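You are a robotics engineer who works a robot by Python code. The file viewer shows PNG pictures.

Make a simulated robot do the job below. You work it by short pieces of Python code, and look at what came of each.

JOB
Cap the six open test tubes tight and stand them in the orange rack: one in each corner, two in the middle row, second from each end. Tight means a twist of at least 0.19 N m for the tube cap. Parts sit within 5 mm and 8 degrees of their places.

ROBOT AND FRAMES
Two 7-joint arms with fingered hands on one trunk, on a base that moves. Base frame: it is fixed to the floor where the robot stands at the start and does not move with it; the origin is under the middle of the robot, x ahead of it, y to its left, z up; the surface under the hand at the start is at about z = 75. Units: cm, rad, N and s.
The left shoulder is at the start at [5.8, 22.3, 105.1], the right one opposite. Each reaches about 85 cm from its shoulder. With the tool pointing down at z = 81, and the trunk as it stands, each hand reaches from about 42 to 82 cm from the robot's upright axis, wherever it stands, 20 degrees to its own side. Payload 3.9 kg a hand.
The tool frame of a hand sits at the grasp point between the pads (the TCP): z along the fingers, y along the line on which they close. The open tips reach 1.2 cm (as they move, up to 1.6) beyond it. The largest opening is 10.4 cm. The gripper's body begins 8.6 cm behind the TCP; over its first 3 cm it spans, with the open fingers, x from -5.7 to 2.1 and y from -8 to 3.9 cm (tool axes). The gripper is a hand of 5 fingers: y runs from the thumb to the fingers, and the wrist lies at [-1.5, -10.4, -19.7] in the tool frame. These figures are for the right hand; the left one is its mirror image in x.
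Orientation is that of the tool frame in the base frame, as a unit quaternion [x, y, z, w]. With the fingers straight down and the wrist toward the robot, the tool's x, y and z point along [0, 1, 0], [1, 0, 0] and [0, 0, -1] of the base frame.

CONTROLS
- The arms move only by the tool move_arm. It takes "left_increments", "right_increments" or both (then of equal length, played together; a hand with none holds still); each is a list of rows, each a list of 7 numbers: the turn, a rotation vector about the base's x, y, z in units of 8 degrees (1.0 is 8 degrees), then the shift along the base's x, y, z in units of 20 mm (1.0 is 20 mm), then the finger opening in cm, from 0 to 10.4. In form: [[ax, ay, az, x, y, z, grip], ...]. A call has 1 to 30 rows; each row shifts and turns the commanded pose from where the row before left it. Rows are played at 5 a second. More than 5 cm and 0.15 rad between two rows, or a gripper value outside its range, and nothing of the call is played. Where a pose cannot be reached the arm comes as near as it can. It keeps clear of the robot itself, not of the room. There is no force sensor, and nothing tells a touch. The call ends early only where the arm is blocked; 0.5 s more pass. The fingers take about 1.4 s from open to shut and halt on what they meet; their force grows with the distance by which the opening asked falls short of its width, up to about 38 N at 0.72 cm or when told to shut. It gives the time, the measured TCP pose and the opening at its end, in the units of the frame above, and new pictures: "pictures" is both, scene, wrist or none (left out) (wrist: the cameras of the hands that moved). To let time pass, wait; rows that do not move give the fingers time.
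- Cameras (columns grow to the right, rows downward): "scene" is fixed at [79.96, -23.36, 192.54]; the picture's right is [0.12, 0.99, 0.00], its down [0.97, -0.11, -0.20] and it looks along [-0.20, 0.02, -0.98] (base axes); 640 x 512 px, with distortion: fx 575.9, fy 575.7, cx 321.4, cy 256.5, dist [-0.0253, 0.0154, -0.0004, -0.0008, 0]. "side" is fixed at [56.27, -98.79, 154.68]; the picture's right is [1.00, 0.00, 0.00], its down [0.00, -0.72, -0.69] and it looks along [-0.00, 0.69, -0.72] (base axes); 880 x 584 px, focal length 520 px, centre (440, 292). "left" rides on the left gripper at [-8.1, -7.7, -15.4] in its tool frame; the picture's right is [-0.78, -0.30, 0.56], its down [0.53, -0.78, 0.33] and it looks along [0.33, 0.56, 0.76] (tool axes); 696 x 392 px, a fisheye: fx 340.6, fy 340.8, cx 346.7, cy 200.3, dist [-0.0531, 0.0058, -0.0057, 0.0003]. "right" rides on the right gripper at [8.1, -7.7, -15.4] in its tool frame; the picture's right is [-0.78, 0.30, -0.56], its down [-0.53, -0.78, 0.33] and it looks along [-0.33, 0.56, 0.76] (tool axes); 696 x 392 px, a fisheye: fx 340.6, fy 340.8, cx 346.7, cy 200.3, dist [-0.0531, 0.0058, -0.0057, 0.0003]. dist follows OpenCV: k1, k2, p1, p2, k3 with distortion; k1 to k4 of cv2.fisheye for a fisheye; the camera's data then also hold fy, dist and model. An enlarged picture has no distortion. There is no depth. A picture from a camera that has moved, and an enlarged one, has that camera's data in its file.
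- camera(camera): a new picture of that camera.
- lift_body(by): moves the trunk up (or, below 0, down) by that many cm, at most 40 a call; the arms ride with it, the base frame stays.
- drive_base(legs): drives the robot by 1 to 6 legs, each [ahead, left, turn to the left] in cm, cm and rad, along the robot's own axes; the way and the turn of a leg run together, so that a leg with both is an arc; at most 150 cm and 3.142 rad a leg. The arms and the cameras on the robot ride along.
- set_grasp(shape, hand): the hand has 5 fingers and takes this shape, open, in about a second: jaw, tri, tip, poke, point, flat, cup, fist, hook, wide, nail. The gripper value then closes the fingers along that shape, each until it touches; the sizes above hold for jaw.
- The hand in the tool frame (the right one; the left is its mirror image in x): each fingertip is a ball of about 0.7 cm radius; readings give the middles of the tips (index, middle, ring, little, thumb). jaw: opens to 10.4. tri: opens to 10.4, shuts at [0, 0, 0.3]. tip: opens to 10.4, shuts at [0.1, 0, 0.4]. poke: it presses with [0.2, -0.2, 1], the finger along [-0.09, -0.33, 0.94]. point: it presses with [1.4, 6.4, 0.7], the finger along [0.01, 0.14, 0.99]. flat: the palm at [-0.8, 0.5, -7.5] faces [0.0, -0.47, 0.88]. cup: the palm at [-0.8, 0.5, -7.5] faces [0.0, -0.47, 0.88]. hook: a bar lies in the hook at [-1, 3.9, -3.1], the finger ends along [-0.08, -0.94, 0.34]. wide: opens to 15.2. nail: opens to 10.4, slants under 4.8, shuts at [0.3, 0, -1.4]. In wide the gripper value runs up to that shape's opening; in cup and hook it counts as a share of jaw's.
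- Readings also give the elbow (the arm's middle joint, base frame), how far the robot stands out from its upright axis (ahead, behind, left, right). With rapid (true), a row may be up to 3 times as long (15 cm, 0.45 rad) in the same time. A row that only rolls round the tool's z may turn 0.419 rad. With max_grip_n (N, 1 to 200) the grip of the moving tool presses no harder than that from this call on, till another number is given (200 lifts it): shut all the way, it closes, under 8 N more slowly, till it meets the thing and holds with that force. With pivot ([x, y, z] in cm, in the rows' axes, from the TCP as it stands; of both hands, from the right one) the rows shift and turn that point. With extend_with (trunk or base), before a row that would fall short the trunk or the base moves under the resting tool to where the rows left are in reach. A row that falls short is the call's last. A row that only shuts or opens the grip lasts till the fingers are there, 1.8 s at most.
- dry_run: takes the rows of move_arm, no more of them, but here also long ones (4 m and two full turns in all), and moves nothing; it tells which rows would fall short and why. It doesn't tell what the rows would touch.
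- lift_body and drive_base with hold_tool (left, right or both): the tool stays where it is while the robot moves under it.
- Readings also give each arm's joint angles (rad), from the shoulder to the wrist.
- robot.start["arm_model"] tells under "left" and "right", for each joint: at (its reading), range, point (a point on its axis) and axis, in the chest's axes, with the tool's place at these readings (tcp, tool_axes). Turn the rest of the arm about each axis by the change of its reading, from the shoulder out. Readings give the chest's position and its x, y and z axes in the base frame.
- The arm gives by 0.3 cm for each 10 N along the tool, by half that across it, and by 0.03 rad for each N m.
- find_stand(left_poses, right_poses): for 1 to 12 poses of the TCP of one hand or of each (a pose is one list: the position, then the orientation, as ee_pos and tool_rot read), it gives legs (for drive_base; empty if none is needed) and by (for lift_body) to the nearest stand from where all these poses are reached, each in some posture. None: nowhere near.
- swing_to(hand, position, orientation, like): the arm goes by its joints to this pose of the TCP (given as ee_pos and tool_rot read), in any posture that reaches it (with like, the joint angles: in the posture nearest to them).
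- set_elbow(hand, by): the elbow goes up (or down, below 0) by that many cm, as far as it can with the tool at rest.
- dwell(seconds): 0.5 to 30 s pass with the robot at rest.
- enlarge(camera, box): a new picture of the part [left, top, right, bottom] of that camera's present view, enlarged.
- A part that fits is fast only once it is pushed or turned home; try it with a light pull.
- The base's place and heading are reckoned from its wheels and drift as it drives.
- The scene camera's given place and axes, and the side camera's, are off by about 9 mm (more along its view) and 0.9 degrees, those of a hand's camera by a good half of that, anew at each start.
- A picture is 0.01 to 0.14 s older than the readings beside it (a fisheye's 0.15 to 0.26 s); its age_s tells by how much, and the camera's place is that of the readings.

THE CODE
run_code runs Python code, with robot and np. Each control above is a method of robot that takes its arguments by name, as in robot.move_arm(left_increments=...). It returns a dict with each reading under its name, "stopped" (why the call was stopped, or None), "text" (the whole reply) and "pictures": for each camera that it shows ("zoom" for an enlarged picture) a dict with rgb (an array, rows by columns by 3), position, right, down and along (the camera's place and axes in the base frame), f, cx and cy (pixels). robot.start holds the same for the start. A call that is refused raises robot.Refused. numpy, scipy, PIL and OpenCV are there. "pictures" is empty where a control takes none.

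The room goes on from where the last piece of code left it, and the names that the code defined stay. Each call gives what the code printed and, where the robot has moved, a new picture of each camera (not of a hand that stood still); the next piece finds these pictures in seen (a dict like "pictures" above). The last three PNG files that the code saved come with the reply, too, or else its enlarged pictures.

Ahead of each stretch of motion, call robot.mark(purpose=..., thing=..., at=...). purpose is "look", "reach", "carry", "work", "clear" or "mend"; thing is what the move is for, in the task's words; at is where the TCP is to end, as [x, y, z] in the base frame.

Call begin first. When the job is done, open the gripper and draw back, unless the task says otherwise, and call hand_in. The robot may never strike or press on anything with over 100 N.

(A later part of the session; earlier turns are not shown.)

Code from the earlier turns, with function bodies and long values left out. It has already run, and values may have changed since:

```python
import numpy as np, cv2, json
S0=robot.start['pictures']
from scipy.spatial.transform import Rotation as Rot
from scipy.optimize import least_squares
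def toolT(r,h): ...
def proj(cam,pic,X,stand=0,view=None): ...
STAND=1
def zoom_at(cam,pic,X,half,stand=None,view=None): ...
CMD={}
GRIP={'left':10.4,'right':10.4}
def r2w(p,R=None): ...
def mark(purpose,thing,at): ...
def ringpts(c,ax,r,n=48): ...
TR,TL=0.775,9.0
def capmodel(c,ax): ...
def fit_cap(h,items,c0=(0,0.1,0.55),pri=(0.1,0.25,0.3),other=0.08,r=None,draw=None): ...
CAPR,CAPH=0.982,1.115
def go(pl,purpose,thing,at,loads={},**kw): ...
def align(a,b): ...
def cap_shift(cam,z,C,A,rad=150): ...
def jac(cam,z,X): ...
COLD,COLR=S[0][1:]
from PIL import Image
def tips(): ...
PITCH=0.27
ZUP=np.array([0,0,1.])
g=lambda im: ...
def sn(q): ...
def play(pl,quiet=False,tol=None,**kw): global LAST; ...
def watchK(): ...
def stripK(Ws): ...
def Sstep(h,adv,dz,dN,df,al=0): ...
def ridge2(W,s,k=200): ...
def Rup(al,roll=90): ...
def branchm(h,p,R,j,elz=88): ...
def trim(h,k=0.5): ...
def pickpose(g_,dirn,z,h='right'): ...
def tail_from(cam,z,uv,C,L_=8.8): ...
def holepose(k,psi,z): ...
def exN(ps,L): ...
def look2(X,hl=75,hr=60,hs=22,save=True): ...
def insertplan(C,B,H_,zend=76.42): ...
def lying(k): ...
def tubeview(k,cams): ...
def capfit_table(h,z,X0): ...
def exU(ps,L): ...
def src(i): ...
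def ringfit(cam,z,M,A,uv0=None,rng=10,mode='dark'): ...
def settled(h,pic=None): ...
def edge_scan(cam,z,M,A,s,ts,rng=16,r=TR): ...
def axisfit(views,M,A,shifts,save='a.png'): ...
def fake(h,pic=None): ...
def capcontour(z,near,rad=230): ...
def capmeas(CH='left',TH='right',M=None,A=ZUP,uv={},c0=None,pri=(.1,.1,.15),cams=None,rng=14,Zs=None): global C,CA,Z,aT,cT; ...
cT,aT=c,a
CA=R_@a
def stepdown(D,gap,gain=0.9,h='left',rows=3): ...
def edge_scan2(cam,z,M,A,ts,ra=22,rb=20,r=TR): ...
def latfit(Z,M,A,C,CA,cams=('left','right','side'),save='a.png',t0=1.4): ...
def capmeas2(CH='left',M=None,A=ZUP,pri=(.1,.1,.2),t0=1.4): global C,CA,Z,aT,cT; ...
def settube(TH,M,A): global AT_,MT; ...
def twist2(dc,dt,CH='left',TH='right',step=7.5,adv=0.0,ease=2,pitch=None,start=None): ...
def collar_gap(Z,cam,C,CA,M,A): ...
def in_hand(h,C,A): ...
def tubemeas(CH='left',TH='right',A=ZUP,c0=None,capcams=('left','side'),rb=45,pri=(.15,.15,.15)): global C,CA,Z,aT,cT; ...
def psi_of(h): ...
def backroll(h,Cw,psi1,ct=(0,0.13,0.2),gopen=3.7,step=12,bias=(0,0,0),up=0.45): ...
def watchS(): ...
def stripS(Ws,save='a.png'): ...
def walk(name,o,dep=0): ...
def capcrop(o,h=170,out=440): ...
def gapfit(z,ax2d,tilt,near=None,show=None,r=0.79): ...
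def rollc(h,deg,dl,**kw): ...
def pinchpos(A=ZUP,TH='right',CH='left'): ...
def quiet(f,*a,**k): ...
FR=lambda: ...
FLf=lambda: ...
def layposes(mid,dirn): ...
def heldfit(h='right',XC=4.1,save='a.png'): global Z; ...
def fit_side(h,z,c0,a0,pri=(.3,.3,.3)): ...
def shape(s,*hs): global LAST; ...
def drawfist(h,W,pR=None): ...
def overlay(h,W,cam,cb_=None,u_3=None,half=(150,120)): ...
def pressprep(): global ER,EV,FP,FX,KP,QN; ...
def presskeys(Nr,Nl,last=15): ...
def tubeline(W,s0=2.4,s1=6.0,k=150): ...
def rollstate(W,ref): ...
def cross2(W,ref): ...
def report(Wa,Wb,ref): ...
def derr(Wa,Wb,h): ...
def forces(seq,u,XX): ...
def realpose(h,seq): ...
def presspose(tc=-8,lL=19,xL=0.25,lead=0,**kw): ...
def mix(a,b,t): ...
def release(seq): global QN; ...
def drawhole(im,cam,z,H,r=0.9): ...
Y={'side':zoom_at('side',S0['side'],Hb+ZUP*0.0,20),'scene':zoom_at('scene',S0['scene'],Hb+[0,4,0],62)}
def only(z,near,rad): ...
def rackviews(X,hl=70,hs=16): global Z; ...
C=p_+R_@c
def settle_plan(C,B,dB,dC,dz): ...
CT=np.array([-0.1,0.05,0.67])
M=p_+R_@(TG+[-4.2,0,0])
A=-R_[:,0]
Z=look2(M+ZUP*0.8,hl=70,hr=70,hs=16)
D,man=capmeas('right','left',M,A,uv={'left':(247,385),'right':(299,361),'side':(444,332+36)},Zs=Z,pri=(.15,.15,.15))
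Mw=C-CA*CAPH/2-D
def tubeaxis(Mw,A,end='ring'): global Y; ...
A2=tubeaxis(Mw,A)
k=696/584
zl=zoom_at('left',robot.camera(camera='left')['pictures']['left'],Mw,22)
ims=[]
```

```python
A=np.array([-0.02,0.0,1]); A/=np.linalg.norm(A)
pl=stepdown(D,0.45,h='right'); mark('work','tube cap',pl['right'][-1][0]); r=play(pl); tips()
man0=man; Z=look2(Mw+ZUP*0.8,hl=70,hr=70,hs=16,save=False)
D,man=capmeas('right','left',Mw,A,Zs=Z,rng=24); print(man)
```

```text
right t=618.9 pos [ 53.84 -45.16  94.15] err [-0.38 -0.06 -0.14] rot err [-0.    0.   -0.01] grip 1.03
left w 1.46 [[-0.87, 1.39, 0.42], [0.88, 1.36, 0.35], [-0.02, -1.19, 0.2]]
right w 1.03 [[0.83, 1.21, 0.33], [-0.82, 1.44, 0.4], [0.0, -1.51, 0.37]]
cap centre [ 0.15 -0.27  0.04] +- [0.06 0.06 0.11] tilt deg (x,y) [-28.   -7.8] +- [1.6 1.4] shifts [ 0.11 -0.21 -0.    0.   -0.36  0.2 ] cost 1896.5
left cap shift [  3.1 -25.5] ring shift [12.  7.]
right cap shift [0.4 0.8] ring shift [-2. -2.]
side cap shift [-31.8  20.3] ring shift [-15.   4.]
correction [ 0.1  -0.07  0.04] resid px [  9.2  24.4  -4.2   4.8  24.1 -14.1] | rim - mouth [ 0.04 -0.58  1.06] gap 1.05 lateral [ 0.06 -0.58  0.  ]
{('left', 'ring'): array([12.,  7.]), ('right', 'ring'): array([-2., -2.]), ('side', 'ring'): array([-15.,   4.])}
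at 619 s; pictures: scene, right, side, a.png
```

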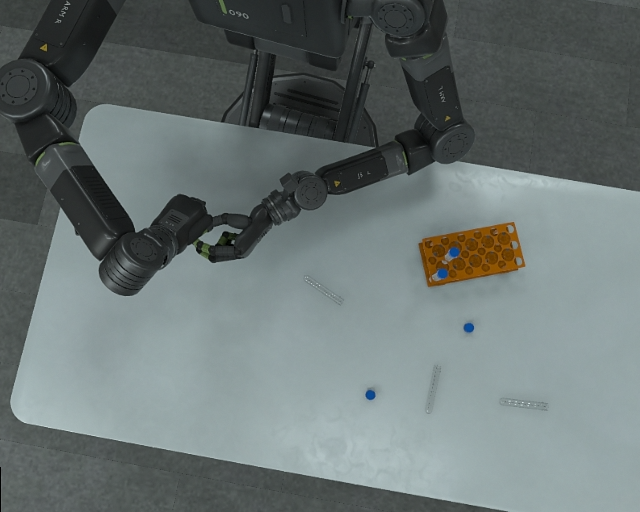

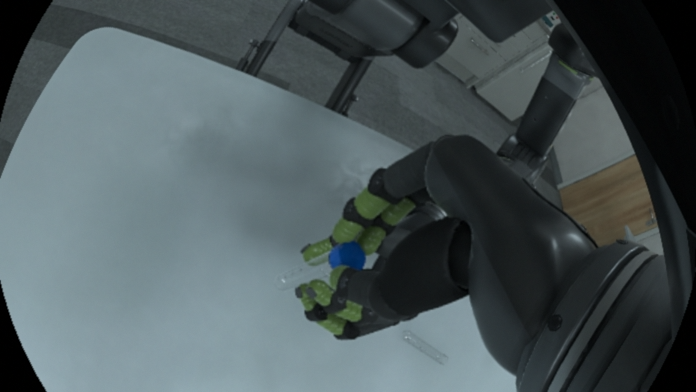

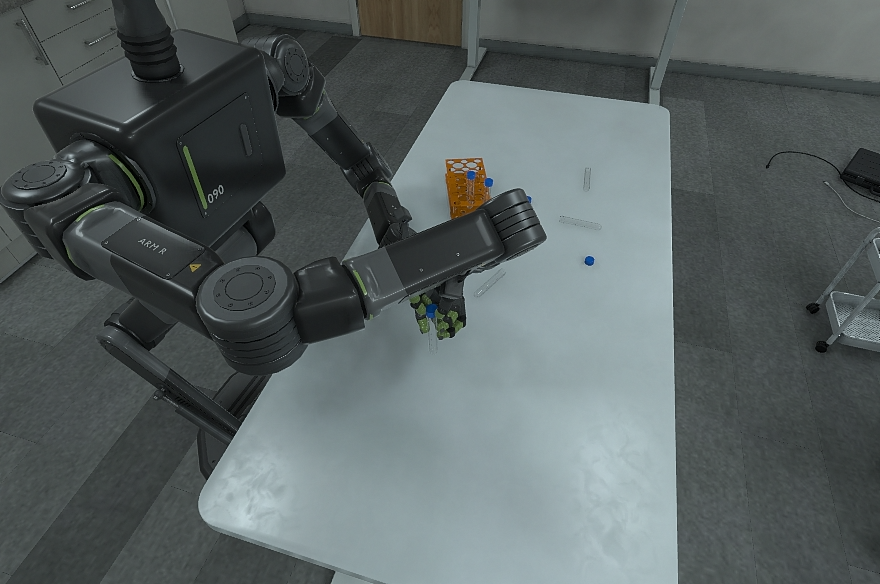

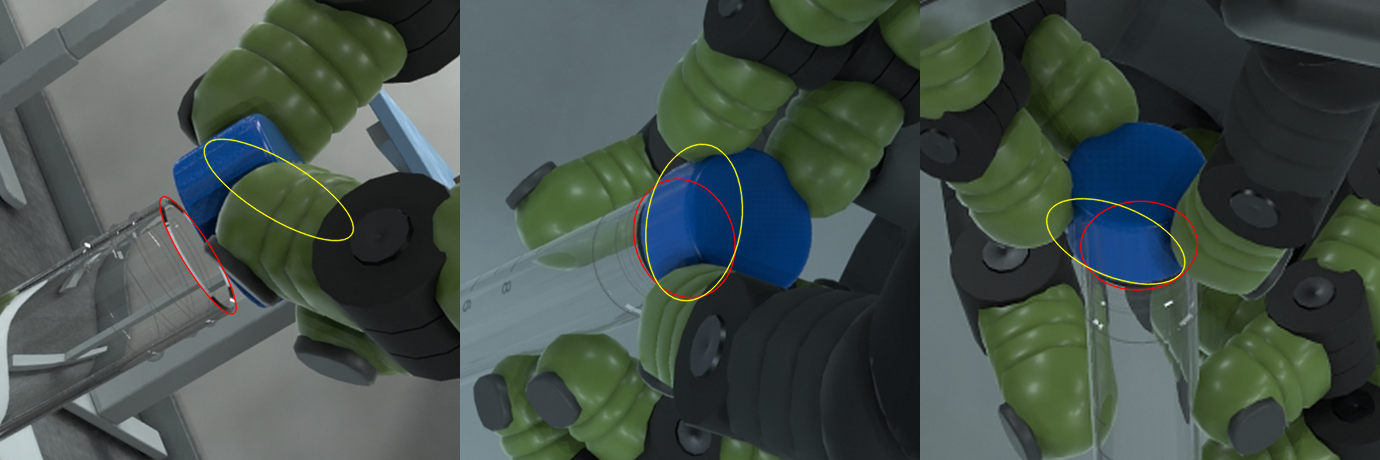

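```python
cT=np.array([-0.1,0.0,0.6]); p_,R_=settled('right'); C=p_+R_@cT
def capmask(Z,C,CA,grow=1.35):
    o=dict(Z)
    for k in('left','right','side'):
        z=dict(Z[k]); u=proj(k,z,capmodel(C,CA),STAND); c=u.mean(0); hull=cv2.convexHull(((u-c)*grow+c).astype(np.int32)); m=np.zeros(z['rgb'].shape[:2],np.uint8); cv2.fillPoly(m,[hull],1); m=cv2.dilate(m,np.ones((15,15)))
        im=z['rgb'].copy(); a=im.astype(int); bl=(a[...,2]-a[...,1]>8)&(a[...,2]-a[...,0]>14)&(m==0); bl=cv2.dilate(bl.astype(np.uint8),np.ones((3,3)))>0; bl&=(m==0); im[bl]=a[bl].mean(-1,keepdims=True).astype(np.uint8); z['rgb']=im; o[k]=z
    return o
D,man=capmeas('right','left',Mw,A,Zs=capmask(Z,C,ZUP),rng=24); print(man)
```

```text
cap centre [-0.07 -0.05  0.55] +- [0.02 0.02 0.04] tilt deg (x,y) [0.2 1.2] +- [0.5 0.5] shifts [ 0.04  0.11  0.    0.   -0.26  0.08] cost 18.6
left cap shift [3.3 8.4] ring shift [12.  7.]
right cap shift [0.  0.2] ring shift [-2. -2.]
side cap shift [-19.7   6.3] ring shift [-15.   4.]
correction [-0.01  0.07 -0.09] resid px [ 0.5  2.1 -1.3 -1.7  4.4 -2. ] | rim - mouth [0.06 0.03 0.36] gap 0.36 lateral [0.07 0.03 0.  ]
{('left', 'ring'): array([12.,  7.]), ('right', 'ring'): array([-2., -2.]), ('side', 'ring'): array([-15.,   4.])}
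at 619 s; pictures: a.png
```

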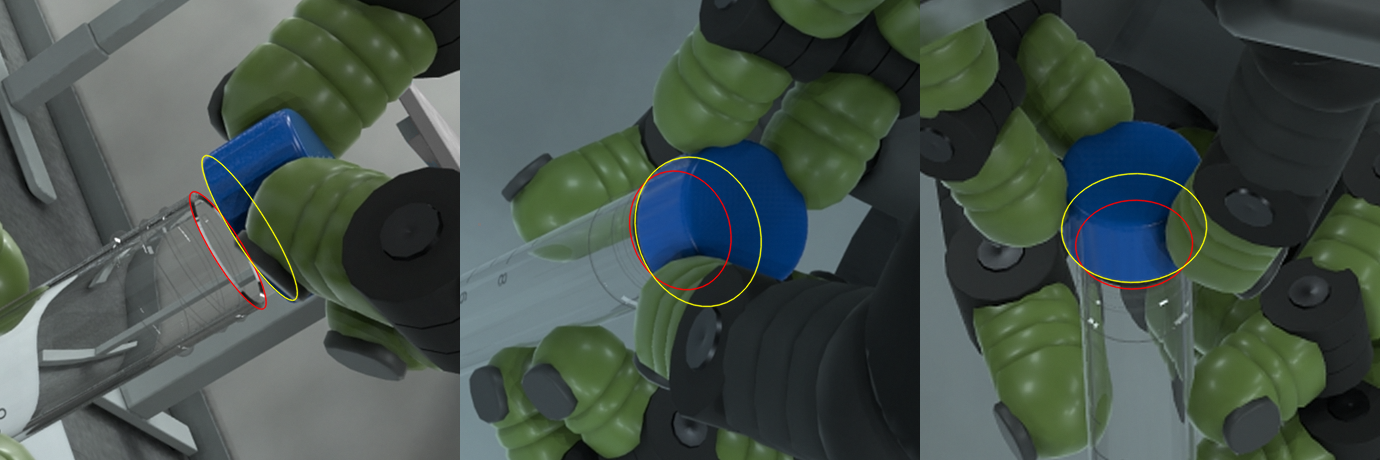

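```python
Mw=C-CA*CAPH/2-D; print(Mw)
pl=stepdown(D,-0.28,h='right'); mark('work','tube cap',pl['right'][-1][0]); r=play(pl); tips()
def capmeas3(CH,M,A=ZUP,pri=(.1,.1,.2),t0=1.4):
    global Z,C,CA,cT,aT
    Z=look2(M,hl=70,hr=70,hs=16,save=False); cams=[k for k in('left','right','side') if Z[k] is not None]
    rl=fake(CH); p,R=r2w(*toolT(rl,CH)); Zm=capmask(Z,p+R@cT,-R[:,2]); cT,aT,ims=fit_cap(CH,[(k,Zm[k]) for k in cams],c0=cT,pri=pri,other=0.06,r=rl)
    C=p+R@cT; CA=R@aT; print('cap',C,'rim above mouth %.2f'%((C-CA*CAPH/2-M)@A))
    return latfit(Zm,M,A,C,CA,cams,t0=t0)
lat,A2=capmeas3('right',Mw,A)
```

```text
[ 54.31 -45.15  92.78]
right t=619.8 pos [ 53.99 -45.18  93.74] err [-0.18 -0.05  0.09] rot err [-0.    0.   -0.01] grip 1.03
left w 1.38 [[-0.87, 1.39, 0.42], [0.88, 1.36, 0.35], [-0.02, -1.19, 0.2]]
right w 1.03 [[0.83, 1.21, 0.33], [-0.82, 1.44, 0.4], [0.04, -1.43, 0.27]]
cap centre [-0.07 -0.05  0.52] +- [0.03 0.03 0.06] tilt deg (x,y) [-0.8  1.7] +- [0.5 0.6] shifts [ 0.18  0.03  0.    0.   -0.26  0.03] cost 14.4
cap [ 54.38 -45.06  93.13] rim above mouth -0.20
rim off axis [ 0.14 -0.59  0.  ] resid px [ 1.4  1.7 -0.2] | tube axis deg [-1.4  7.8] resid [ 3.1  4.4 -0.5] | cap axis deg [-0.9  1.6]
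at 620 s; pictures: scene, right, side, a.png
```

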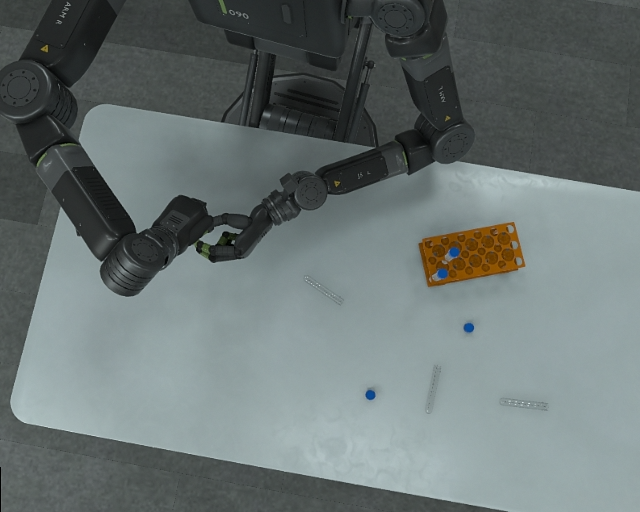

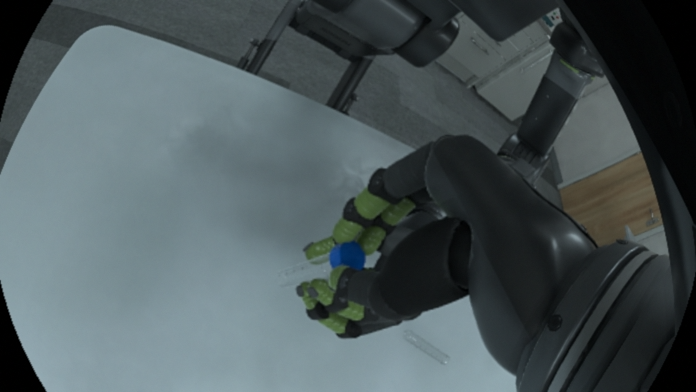

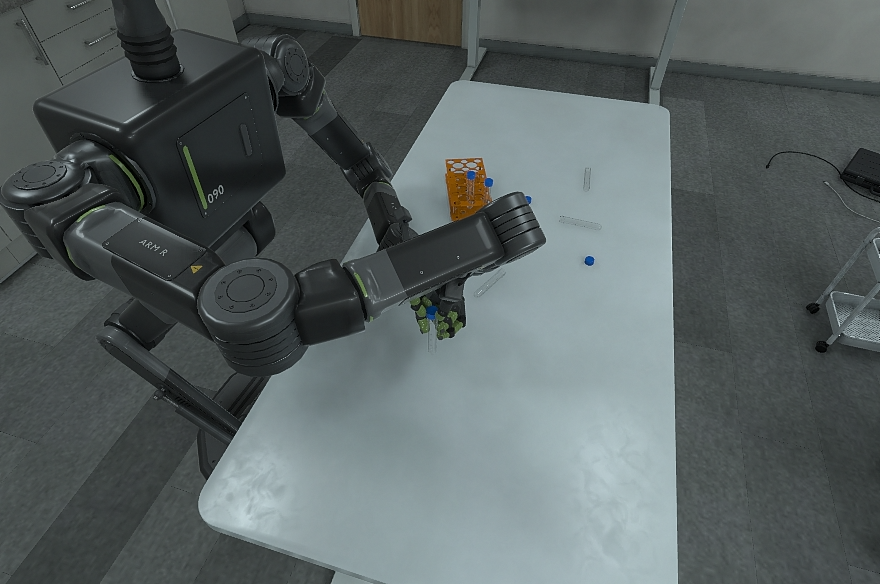

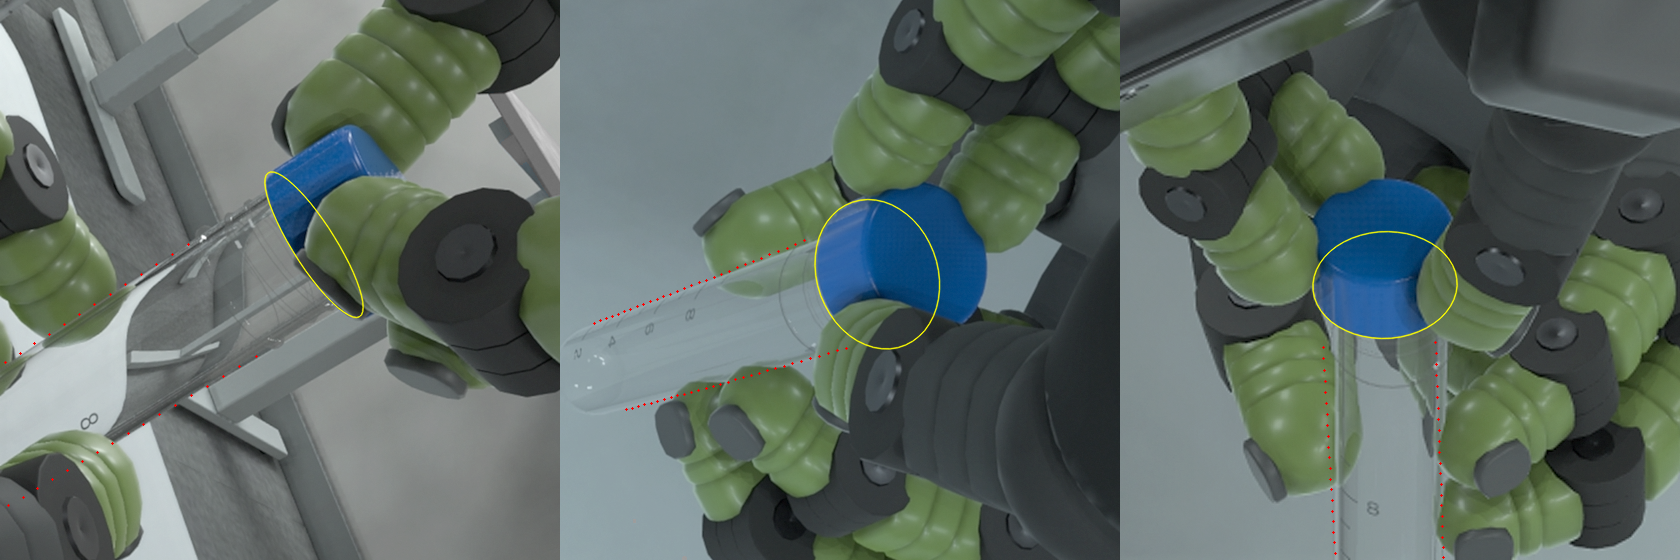

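```python
CT=np.array([-0.07,-0.03,0.58])
pl={'right':rollc('right',80,np.array([-0.05,-0.06,-0.12]),adv=0.12)}
r=go(pl,'work','tube cap',pl['right'][-1][0]); tips()
lat,A2=capmeas3('right',Mw,A,pri=(.15,.15,.4))
```

```text
rows 12 | every row is in reach
right t=622.6 pos [ 53.77 -45.14  93.4 ] err [-0.36 -0.05 -0.01] rot err [ 0.01  0.   -0.01] grip 1.19
left w 1.39 [[-0.69, 1.24, 0.36], [0.93, 1.39, 0.27], [0.06, -1.26, 0.16]]
right w 1.19 [[1.02, 1.14, 0.46], [-0.91, 1.45, 0.46], [-0.06, -1.37, 0.24]]
cap centre [-0.1  -0.04  0.47] +- [0.02 0.02 0.03] tilt deg (x,y) [-5.1  5.9] +- [0.7 0.7] shifts [ 0.02 -0.11 -0.    0.    0.58 -0.02] cost 389.8
cap [ 54.18 -45.14  92.92] rim above mouth -0.41
rim off axis [0.08 0.04 0.  ] resid px [-1.6  0.4 -2.1] | tube axis deg [-0.  -0.2] resid [ 5.8 -1.8  6.7] | cap axis deg [7.3 3.1]
at 623 s; pictures: scene, right, side, a.png
```

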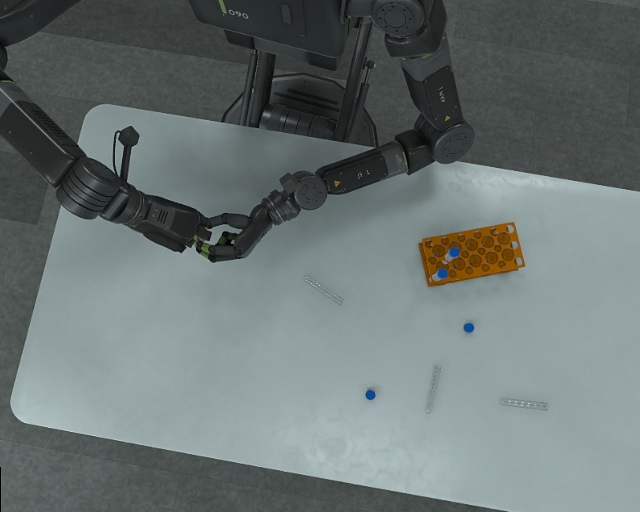

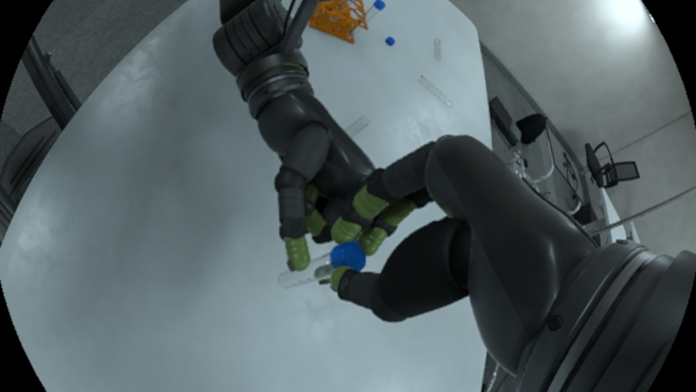

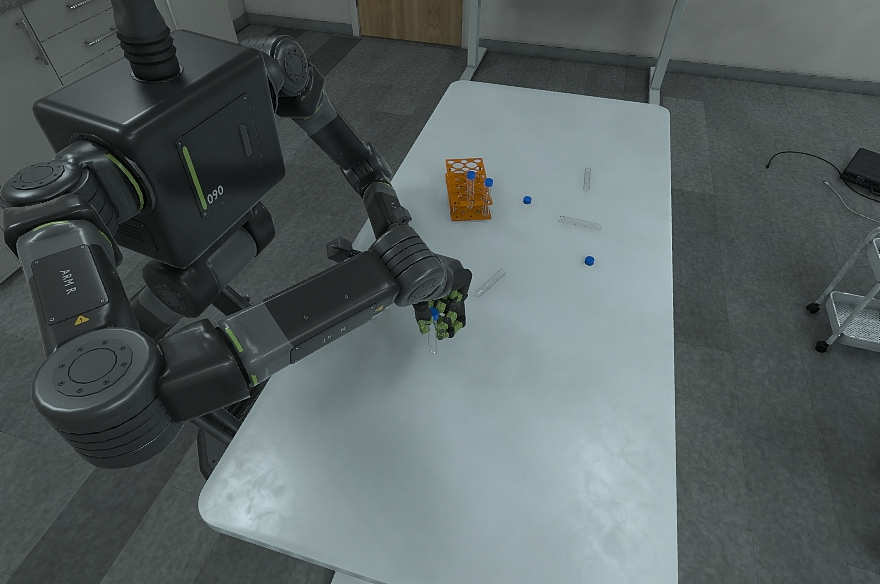

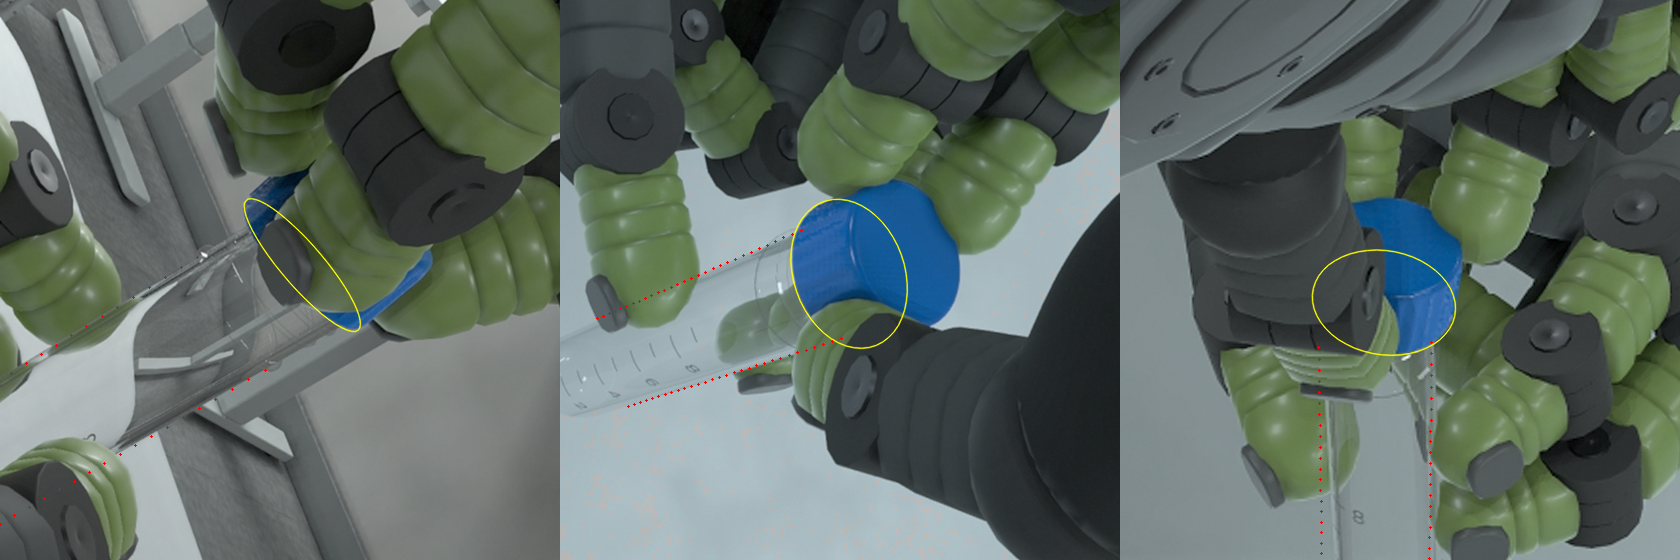

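```python
def watchC(CH):
    TH='left' if CH=='right' else 'right'; p,R=settled(CH); X=p+R@[0,0,2.2]
    return {k:zoom_at(k,robot.camera(camera=k)['pictures'][k],X,52) for k in('left','right')}|{'side':zoom_at('side',S0['side'],X,20)}
def stripC(Ws,save='a.png',n=620):
    Image.fromarray(np.vstack([np.hstack([cv2.resize(g(w[k]['rgb'] if k!='side' else w[k]['rgb'][:,148:732]),(n,n),interpolation=cv2.INTER_AREA) for k in('left','right','side')]) for w in Ws])).save(save)
Ws=[watchC('right')]; stripC(Ws)
for h in('left','right'):
    p,R=settled(h); pc,Rc=r2w(*CMD[h]); print(h,p-pc,Rot.from_matrix(R@Rc.T).as_rotvec())
```

```text
left [-0.25  0.12  0.21] [ 0.    0.01 -0.  ]
right [-0.25  0.   -0.03] [ 0.01  0.01 -0.01]
at 623 s; pictures: a.png
```

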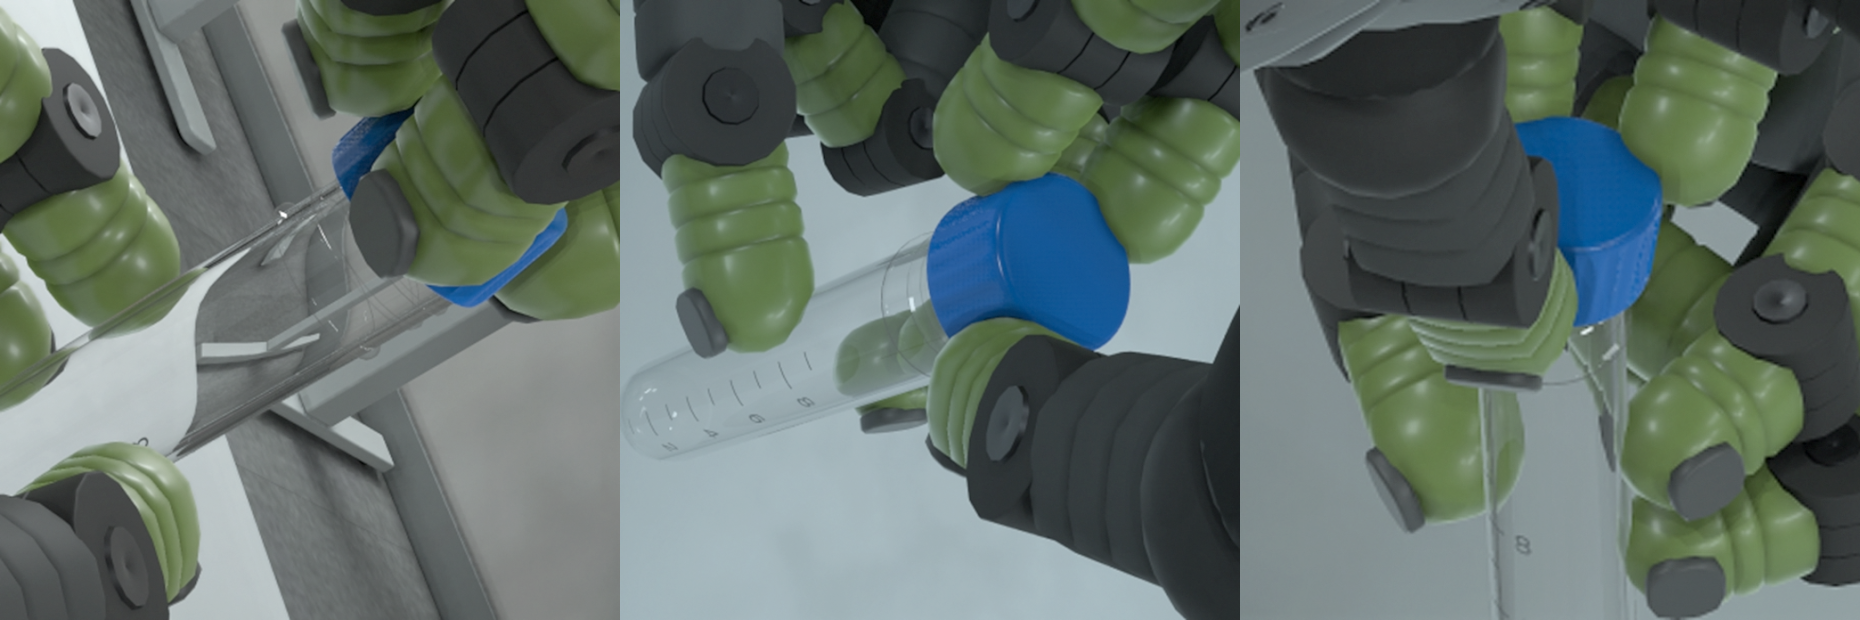

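```python
print(PITCH,COLD,COLR,TR)
def capcontour(z,near,rad=230):
    im=cv2.GaussianBlur(z['rgb'].astype(np.float32),(0,0),0.6); b=(im[...,2]-im[...,0])/np.maximum(im[...,2],1)
    m=((b>0.45)&(im[...,2]>35)&(im[...,2]>im[...,1]+8)); shine=(im[...,2]-im[...,1]>np.maximum(14,0.13*im[...,2]))&(im[...,2]-im[...,0]>np.maximum(18,0.2*im[...,2]))
    shine=cv2.morphologyEx(shine.astype(np.uint8),cv2.MORPH_ERODE,np.ones((3,3)))>0; shine&=cv2.dilate(m.astype(np.uint8),np.ones((21,21)))>0
    m=cv2.morphologyEx((m|shine).astype(np.uint8),cv2.MORPH_CLOSE,np.ones((3,3)))
    n,lab,st,ce=cv2.connectedComponentsWithStats(m); ok=[i for i in range(1,n) if st[i,4]>100 and np.linalg.norm(ce[i]-near)<rad]
    if not ok: return None
    big=max(st[i,4] for i in ok); ok=[i for i in ok if st[i,4]>0.08*big]
    c=np.vstack([max(cv2.findContours((lab==i).astype(np.uint8),cv2.RETR_EXTERNAL,cv2.CHAIN_APPROX_NONE)[0],key=len)[:,0] for i in ok])
    occ=(((im[...,1]>im[...,2]+10)&(im[...,1]>im[...,0]+6))|(im.max(-1)<36)).astype(np.uint8); occ=cv2.dilate(occ,np.ones((11,11)))
    c=c[::3]; return c.astype(float),occ[c[:,1],c[:,0]]==0
w=Ws[-1]; rl=fake('right'); p_,R_=r2w(*toolT(rl,'right')); wm=capmask(w,C,CA)
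c,a,ims=fit_cap('right',[(k,wm[k]) for k in('left','right','side')],c0=(-0.07,-0.03,0.55),pri=(.2,.2,.3),other=0.15,r=rl); print(p_+R_@c,np.degrees((R_@a)[:2]))
c1,a1,_=fit_cap('right',[('right',wm['right'])],c0=(-0.07,-0.03,0.55),pri=(.2,.2,.3),r=rl); print(p_+R_@c1,np.degrees((R_@a1)[:2]))
Image.fromarray(np.hstack([g(i) for i in ims])).save('a.png')
zl=zoom_at('left',robot.camera(camera='left')['pictures']['left'],C-ZUP*0.6,28); zs=zoom_at('side',S0['side'],C-ZUP*4,30)
Image.fromarray(np.hstack([g(zl['rgb'])[56:640],g(zs['rgb'])])).save('b.png')
```

```text
0.27 1.22 0.74 0.775
cap centre [-0.12 -0.03  0.5 ] +- [0.02 0.02 0.03] tilt deg (x,y) [-4.7  8. ] +- [0.4 0.4] shifts [ 0.07 -0.11  0.    0.    0.57 -0.04] cost 671.1
[ 54.2  -45.14  92.88] [7.69 5.09]
cap centre [-0.16  0.02  0.59] +- [0.03 0.02 0.05] tilt deg (x,y) [-4.9  6.6] +- [0.8 1.4] shifts [0. 0.] cost 1.3
[ 54.26 -45.12  92.79] [7.32 3.73]
at 623 s; pictures: a.png, b.png
```

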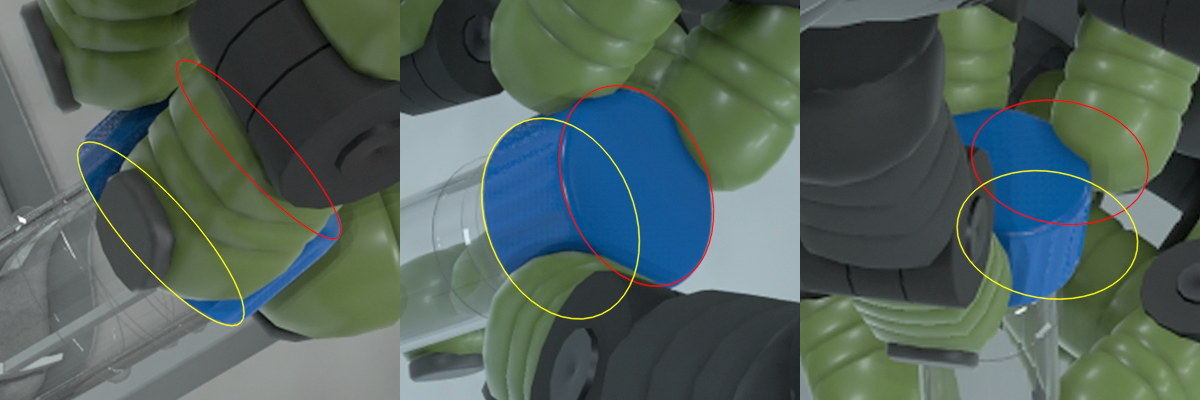

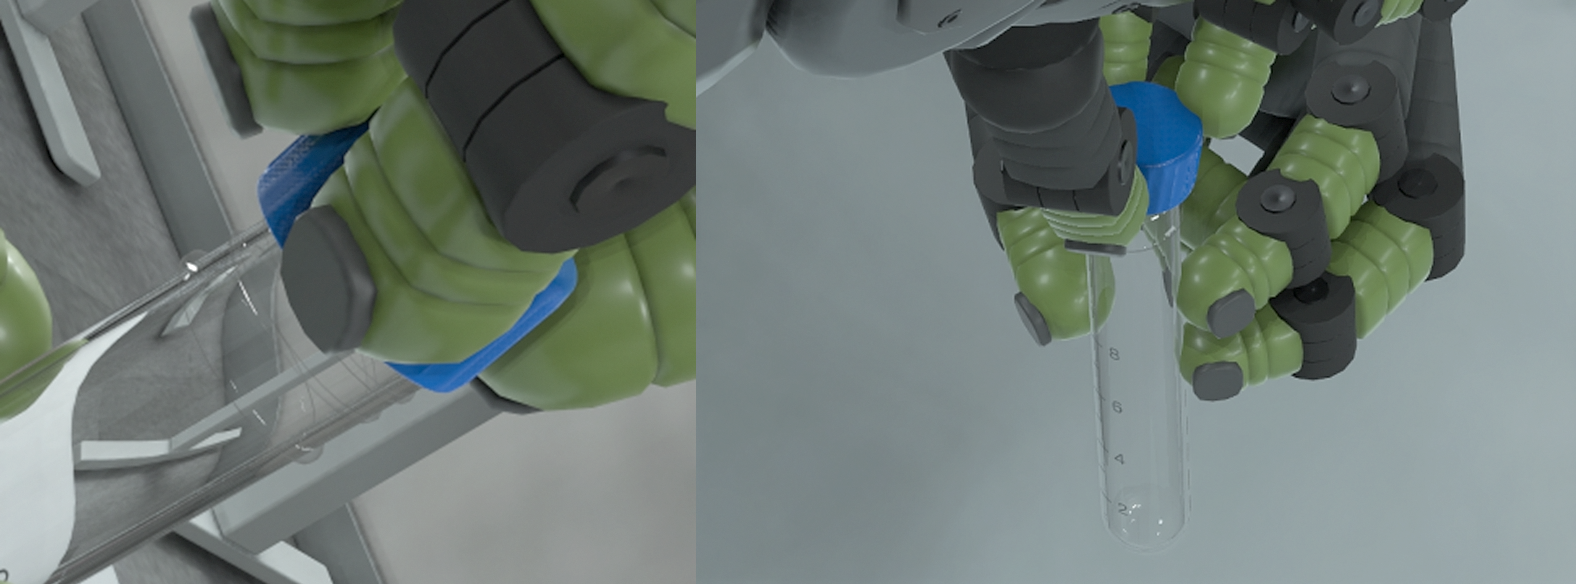

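```python
cT=(c+c1*2)/3; aT=a1.copy(); Cw=p_+R_@cT; CAw=R_@aT
def relevel(h,cT,aT,Aw,fr,shift,dz,lift=0.12,n=5):
    p,R=CMD[h]; pr,Rr=settled(h); ca=Rr@aT; rv=Rot.from_matrix(align(ca,Aw)).as_rotvec()*fr; piv=p+R@(cT-aT*CAPH/2); out=[]
    for t in np.linspace(0,1,n):
        Q=Rot.from_rotvec(rv*t).as_matrix(); out.append((piv+Q@(p-piv)+np.array(shift)*min(1,2*t)+ZUP*(lift*np.sin(np.pi*t)+dz*t),Q@R,GRIP[h]))
    return out
dd=np.array([0.92,0.39,0]); L_=relevel('right',cT,aT,A,0.85,-0.12*dd,0.0,lift=0.15)
L_.append((L_[-1][0]-ZUP*0.12,L_[-1][1],0.0))
r=go({'right':L_},'mend','tube cap',L_[-1][0]); tips()
def capnow(CH,w,c0=None,pri=(.15,.15,.25)):
    global cT,aT,C,CA
    rl=fake(CH); p,R=r2w(*toolT(rl,CH)); cT,aT,_=fit_cap(CH,[(CH,w[CH])],c0=cT if c0 is None else c0,pri=pri,r=rl); C=p+R@cT; CA=R@aT
    print('cap',C,'axis deg',np.degrees(CA[:2]).round(1),'rim above mouth %.2f'%((C-CA*CAPH/2-Mw)@A),'rim lateral',(C-CA*CAPH/2-Mw)[:2])
Ws.append(watchC('right')); stripC(Ws[-2:]); capnow('right',Ws[-1])
```

```text
rows 5 | every row is in reach
right t=623.9 pos [ 53.62 -45.41  93.22] err [-0.26 -0.21 -0.06] rot err [ 0.01  0.   -0.01] grip 1.18
left w 1.31 [[-0.69, 1.24, 0.36], [0.89, 1.45, 0.4], [-0.02, -1.2, 0.3]]
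right w 1.18 [[0.94, 1.23, 0.39], [-0.91, 1.45, 0.46], [0.09, -1.39, 0.28]]
cap centre [-0.14  0.02  0.58] +- [0.03 0.03 0.05] tilt deg (x,y) [-4.5  3.7] +- [1.  2.1] shifts [-0. -0.] cost 1.9
cap [ 54.12 -45.42  92.78] axis deg [-1.4 -1.9] rim above mouth -0.55 rim lateral [-0.18 -0.25]
at 624 s; pictures: scene, right, side, a.png
```

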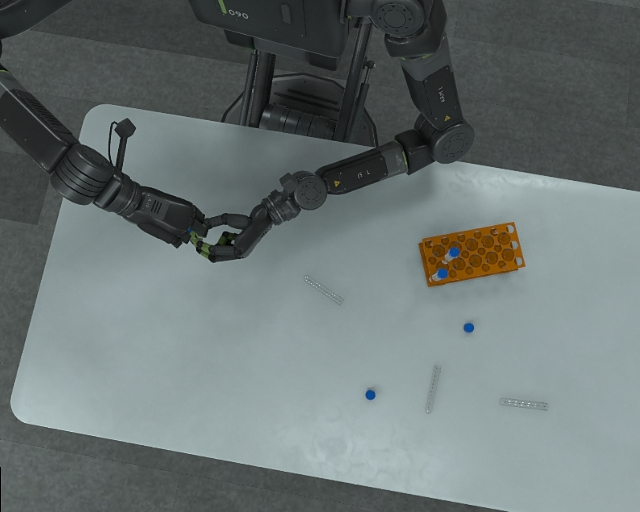

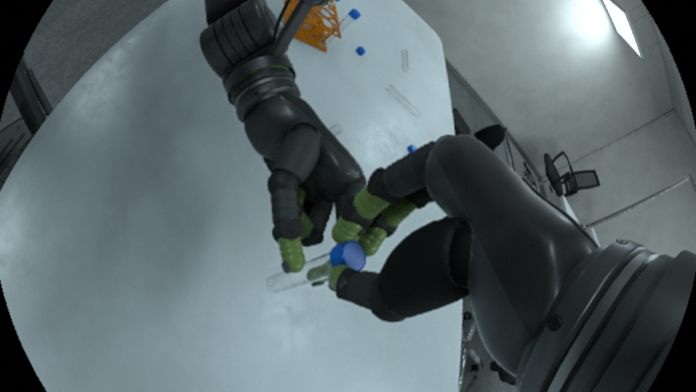

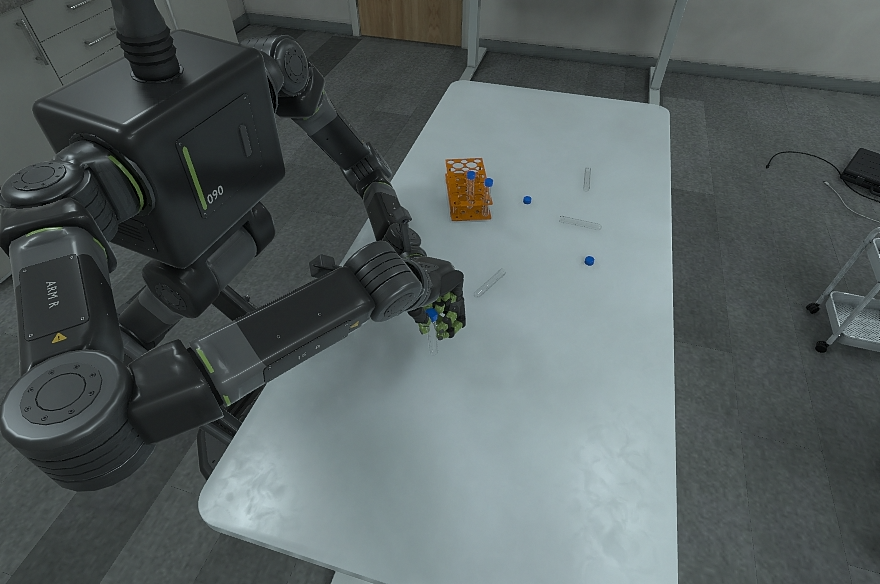

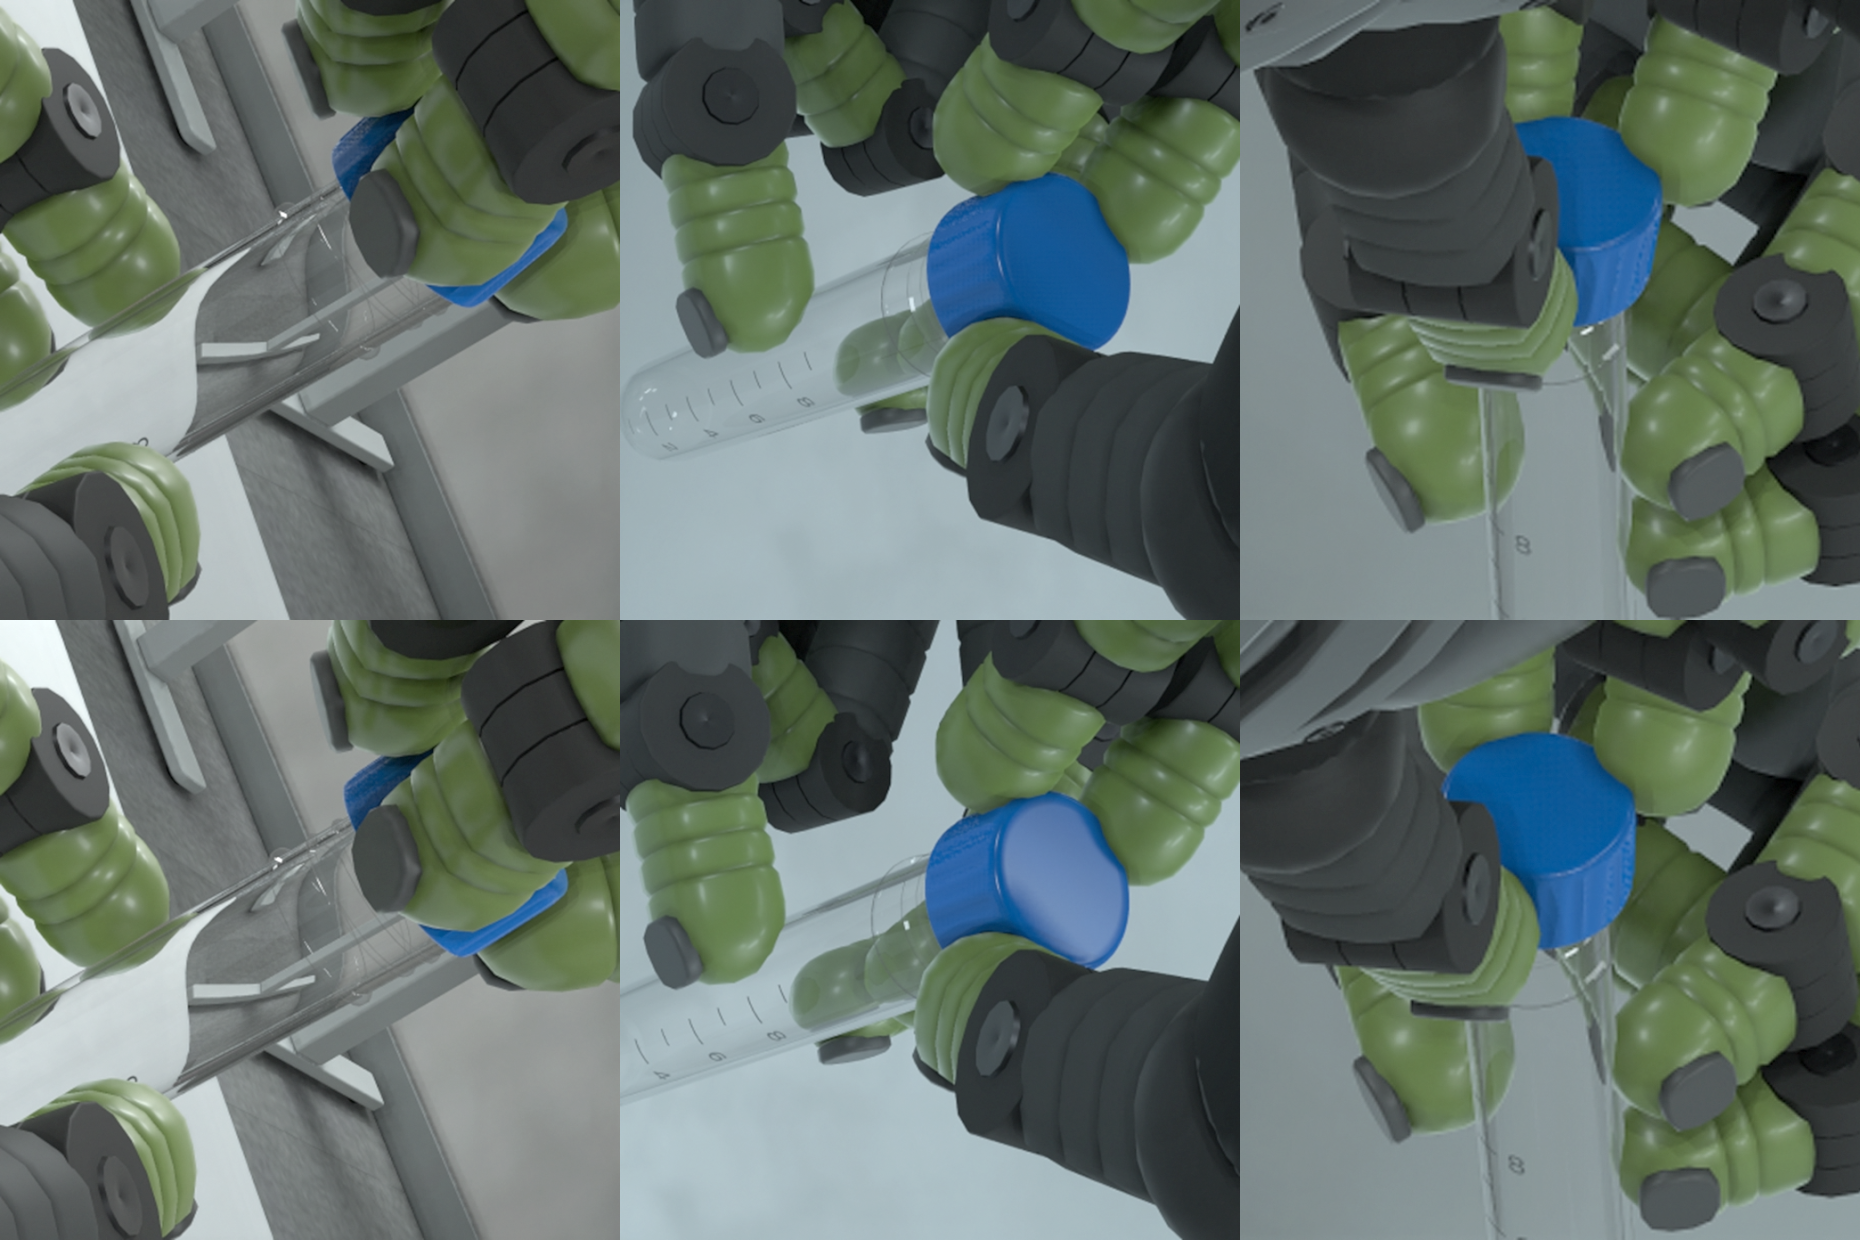

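```python
zl=zoom_at('left',robot.camera(camera='left')['pictures']['left'],C-ZUP*0.8,26); zr=zoom_at('right',robot.camera(camera='right')['pictures']['right'],C-ZUP*0.8,26); zs=zoom_at('side',S0['side'],C-ZUP*0.8,13)
ims=[]
for cam,z in(('left',zl),('right',zr),('side',zs)):
    im=g(z['rgb'].copy()); s=cap_shift(cam,z,C,CA,rad=300)
    for X,r_,col in((C-CA*CAPH/2,CAPR,(255,255,0)),(C-CA*1.12,0.855,(255,0,0)),(C-CA*1.55,0.855,(0,255,0))):
        for q in proj(cam,z,ringpts(X,CA,r_,70),STAND)+s: cv2.circle(im,tuple(np.round(q).astype(int)),1,col,-1)
    ims.append(cv2.resize(im,(620,620)) if cam!='side' else cv2.resize(im[:,148:732],(620,620)))
Image.fromarray(np.hstack(ims)).save('a.png')
for h in('left','right'):
    p,R=settled(h); pc,Rc=r2w(*CMD[h]); print(h,p-pc,Rot.from_matrix(R@Rc.T).as_rotvec())
```

```text
left [-0.28  0.11  0.05] [ 0.  0. -0.]
right [-0.19 -0.24  0.06] [ 0.01  0.01 -0.01]
at 624 s; pictures: a.png
```

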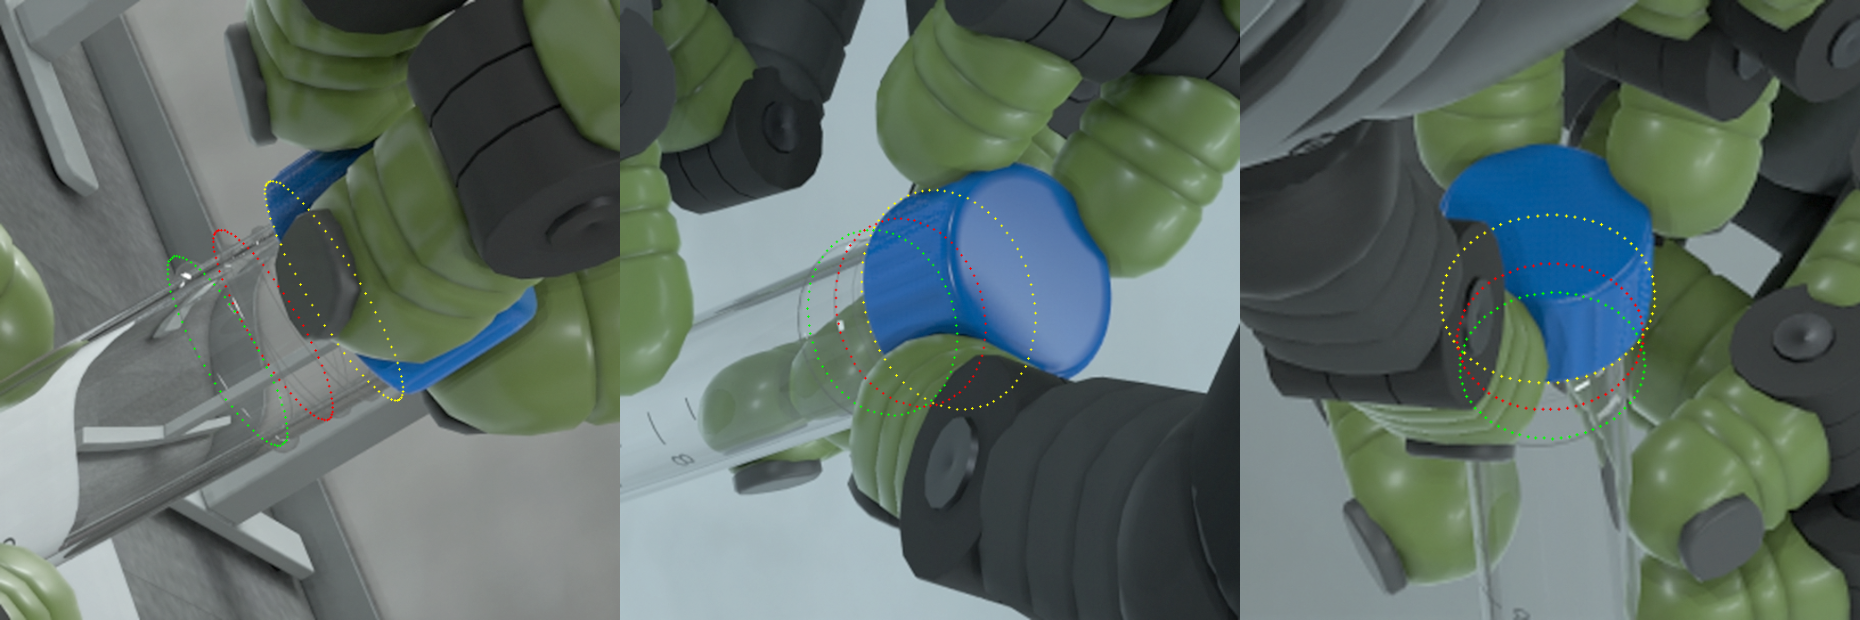

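```python
def tailviews(X):
    global Y
    Y={k:zoom_at(k,robot.camera(camera=k)['pictures'][k],X-ZUP*3.5,70) for k in('left','right')}; Y['side']=zoom_at('side',S0['side'],X-ZUP*4.6,30); ims=[]
    for k in('left','right','side'):
        im=g(Y[k]['rgb'].copy()); s=cap_shift(k,Y[k],C,CA,rad=200) if k!='left' else np.zeros(2); Y[k+'s']=s
        for q in proj(k,Y[k],np.vstack([ringpts(C-ZUP*t,ZUP,TR,24) for t in(1.55,9.35)]),STAND)+s: cv2.circle(im,tuple(np.round(q).astype(int)),1,(255,0,0),-1)
        ims.append(im[56:640] if k!='side' else im[:,148:732])
    Image.fromarray(np.hstack(ims)).save('a.png')
tailviews(C); print({k:proj(k,Y[k],C-ZUP*9.35,STAND)[0]+Y[k+'s'] for k in('right','side')})
```

```text
{'right': array([168.92, 394.79]), 'side': array([440.18, 460.  ])}
at 624 s; pictures: a.png
```

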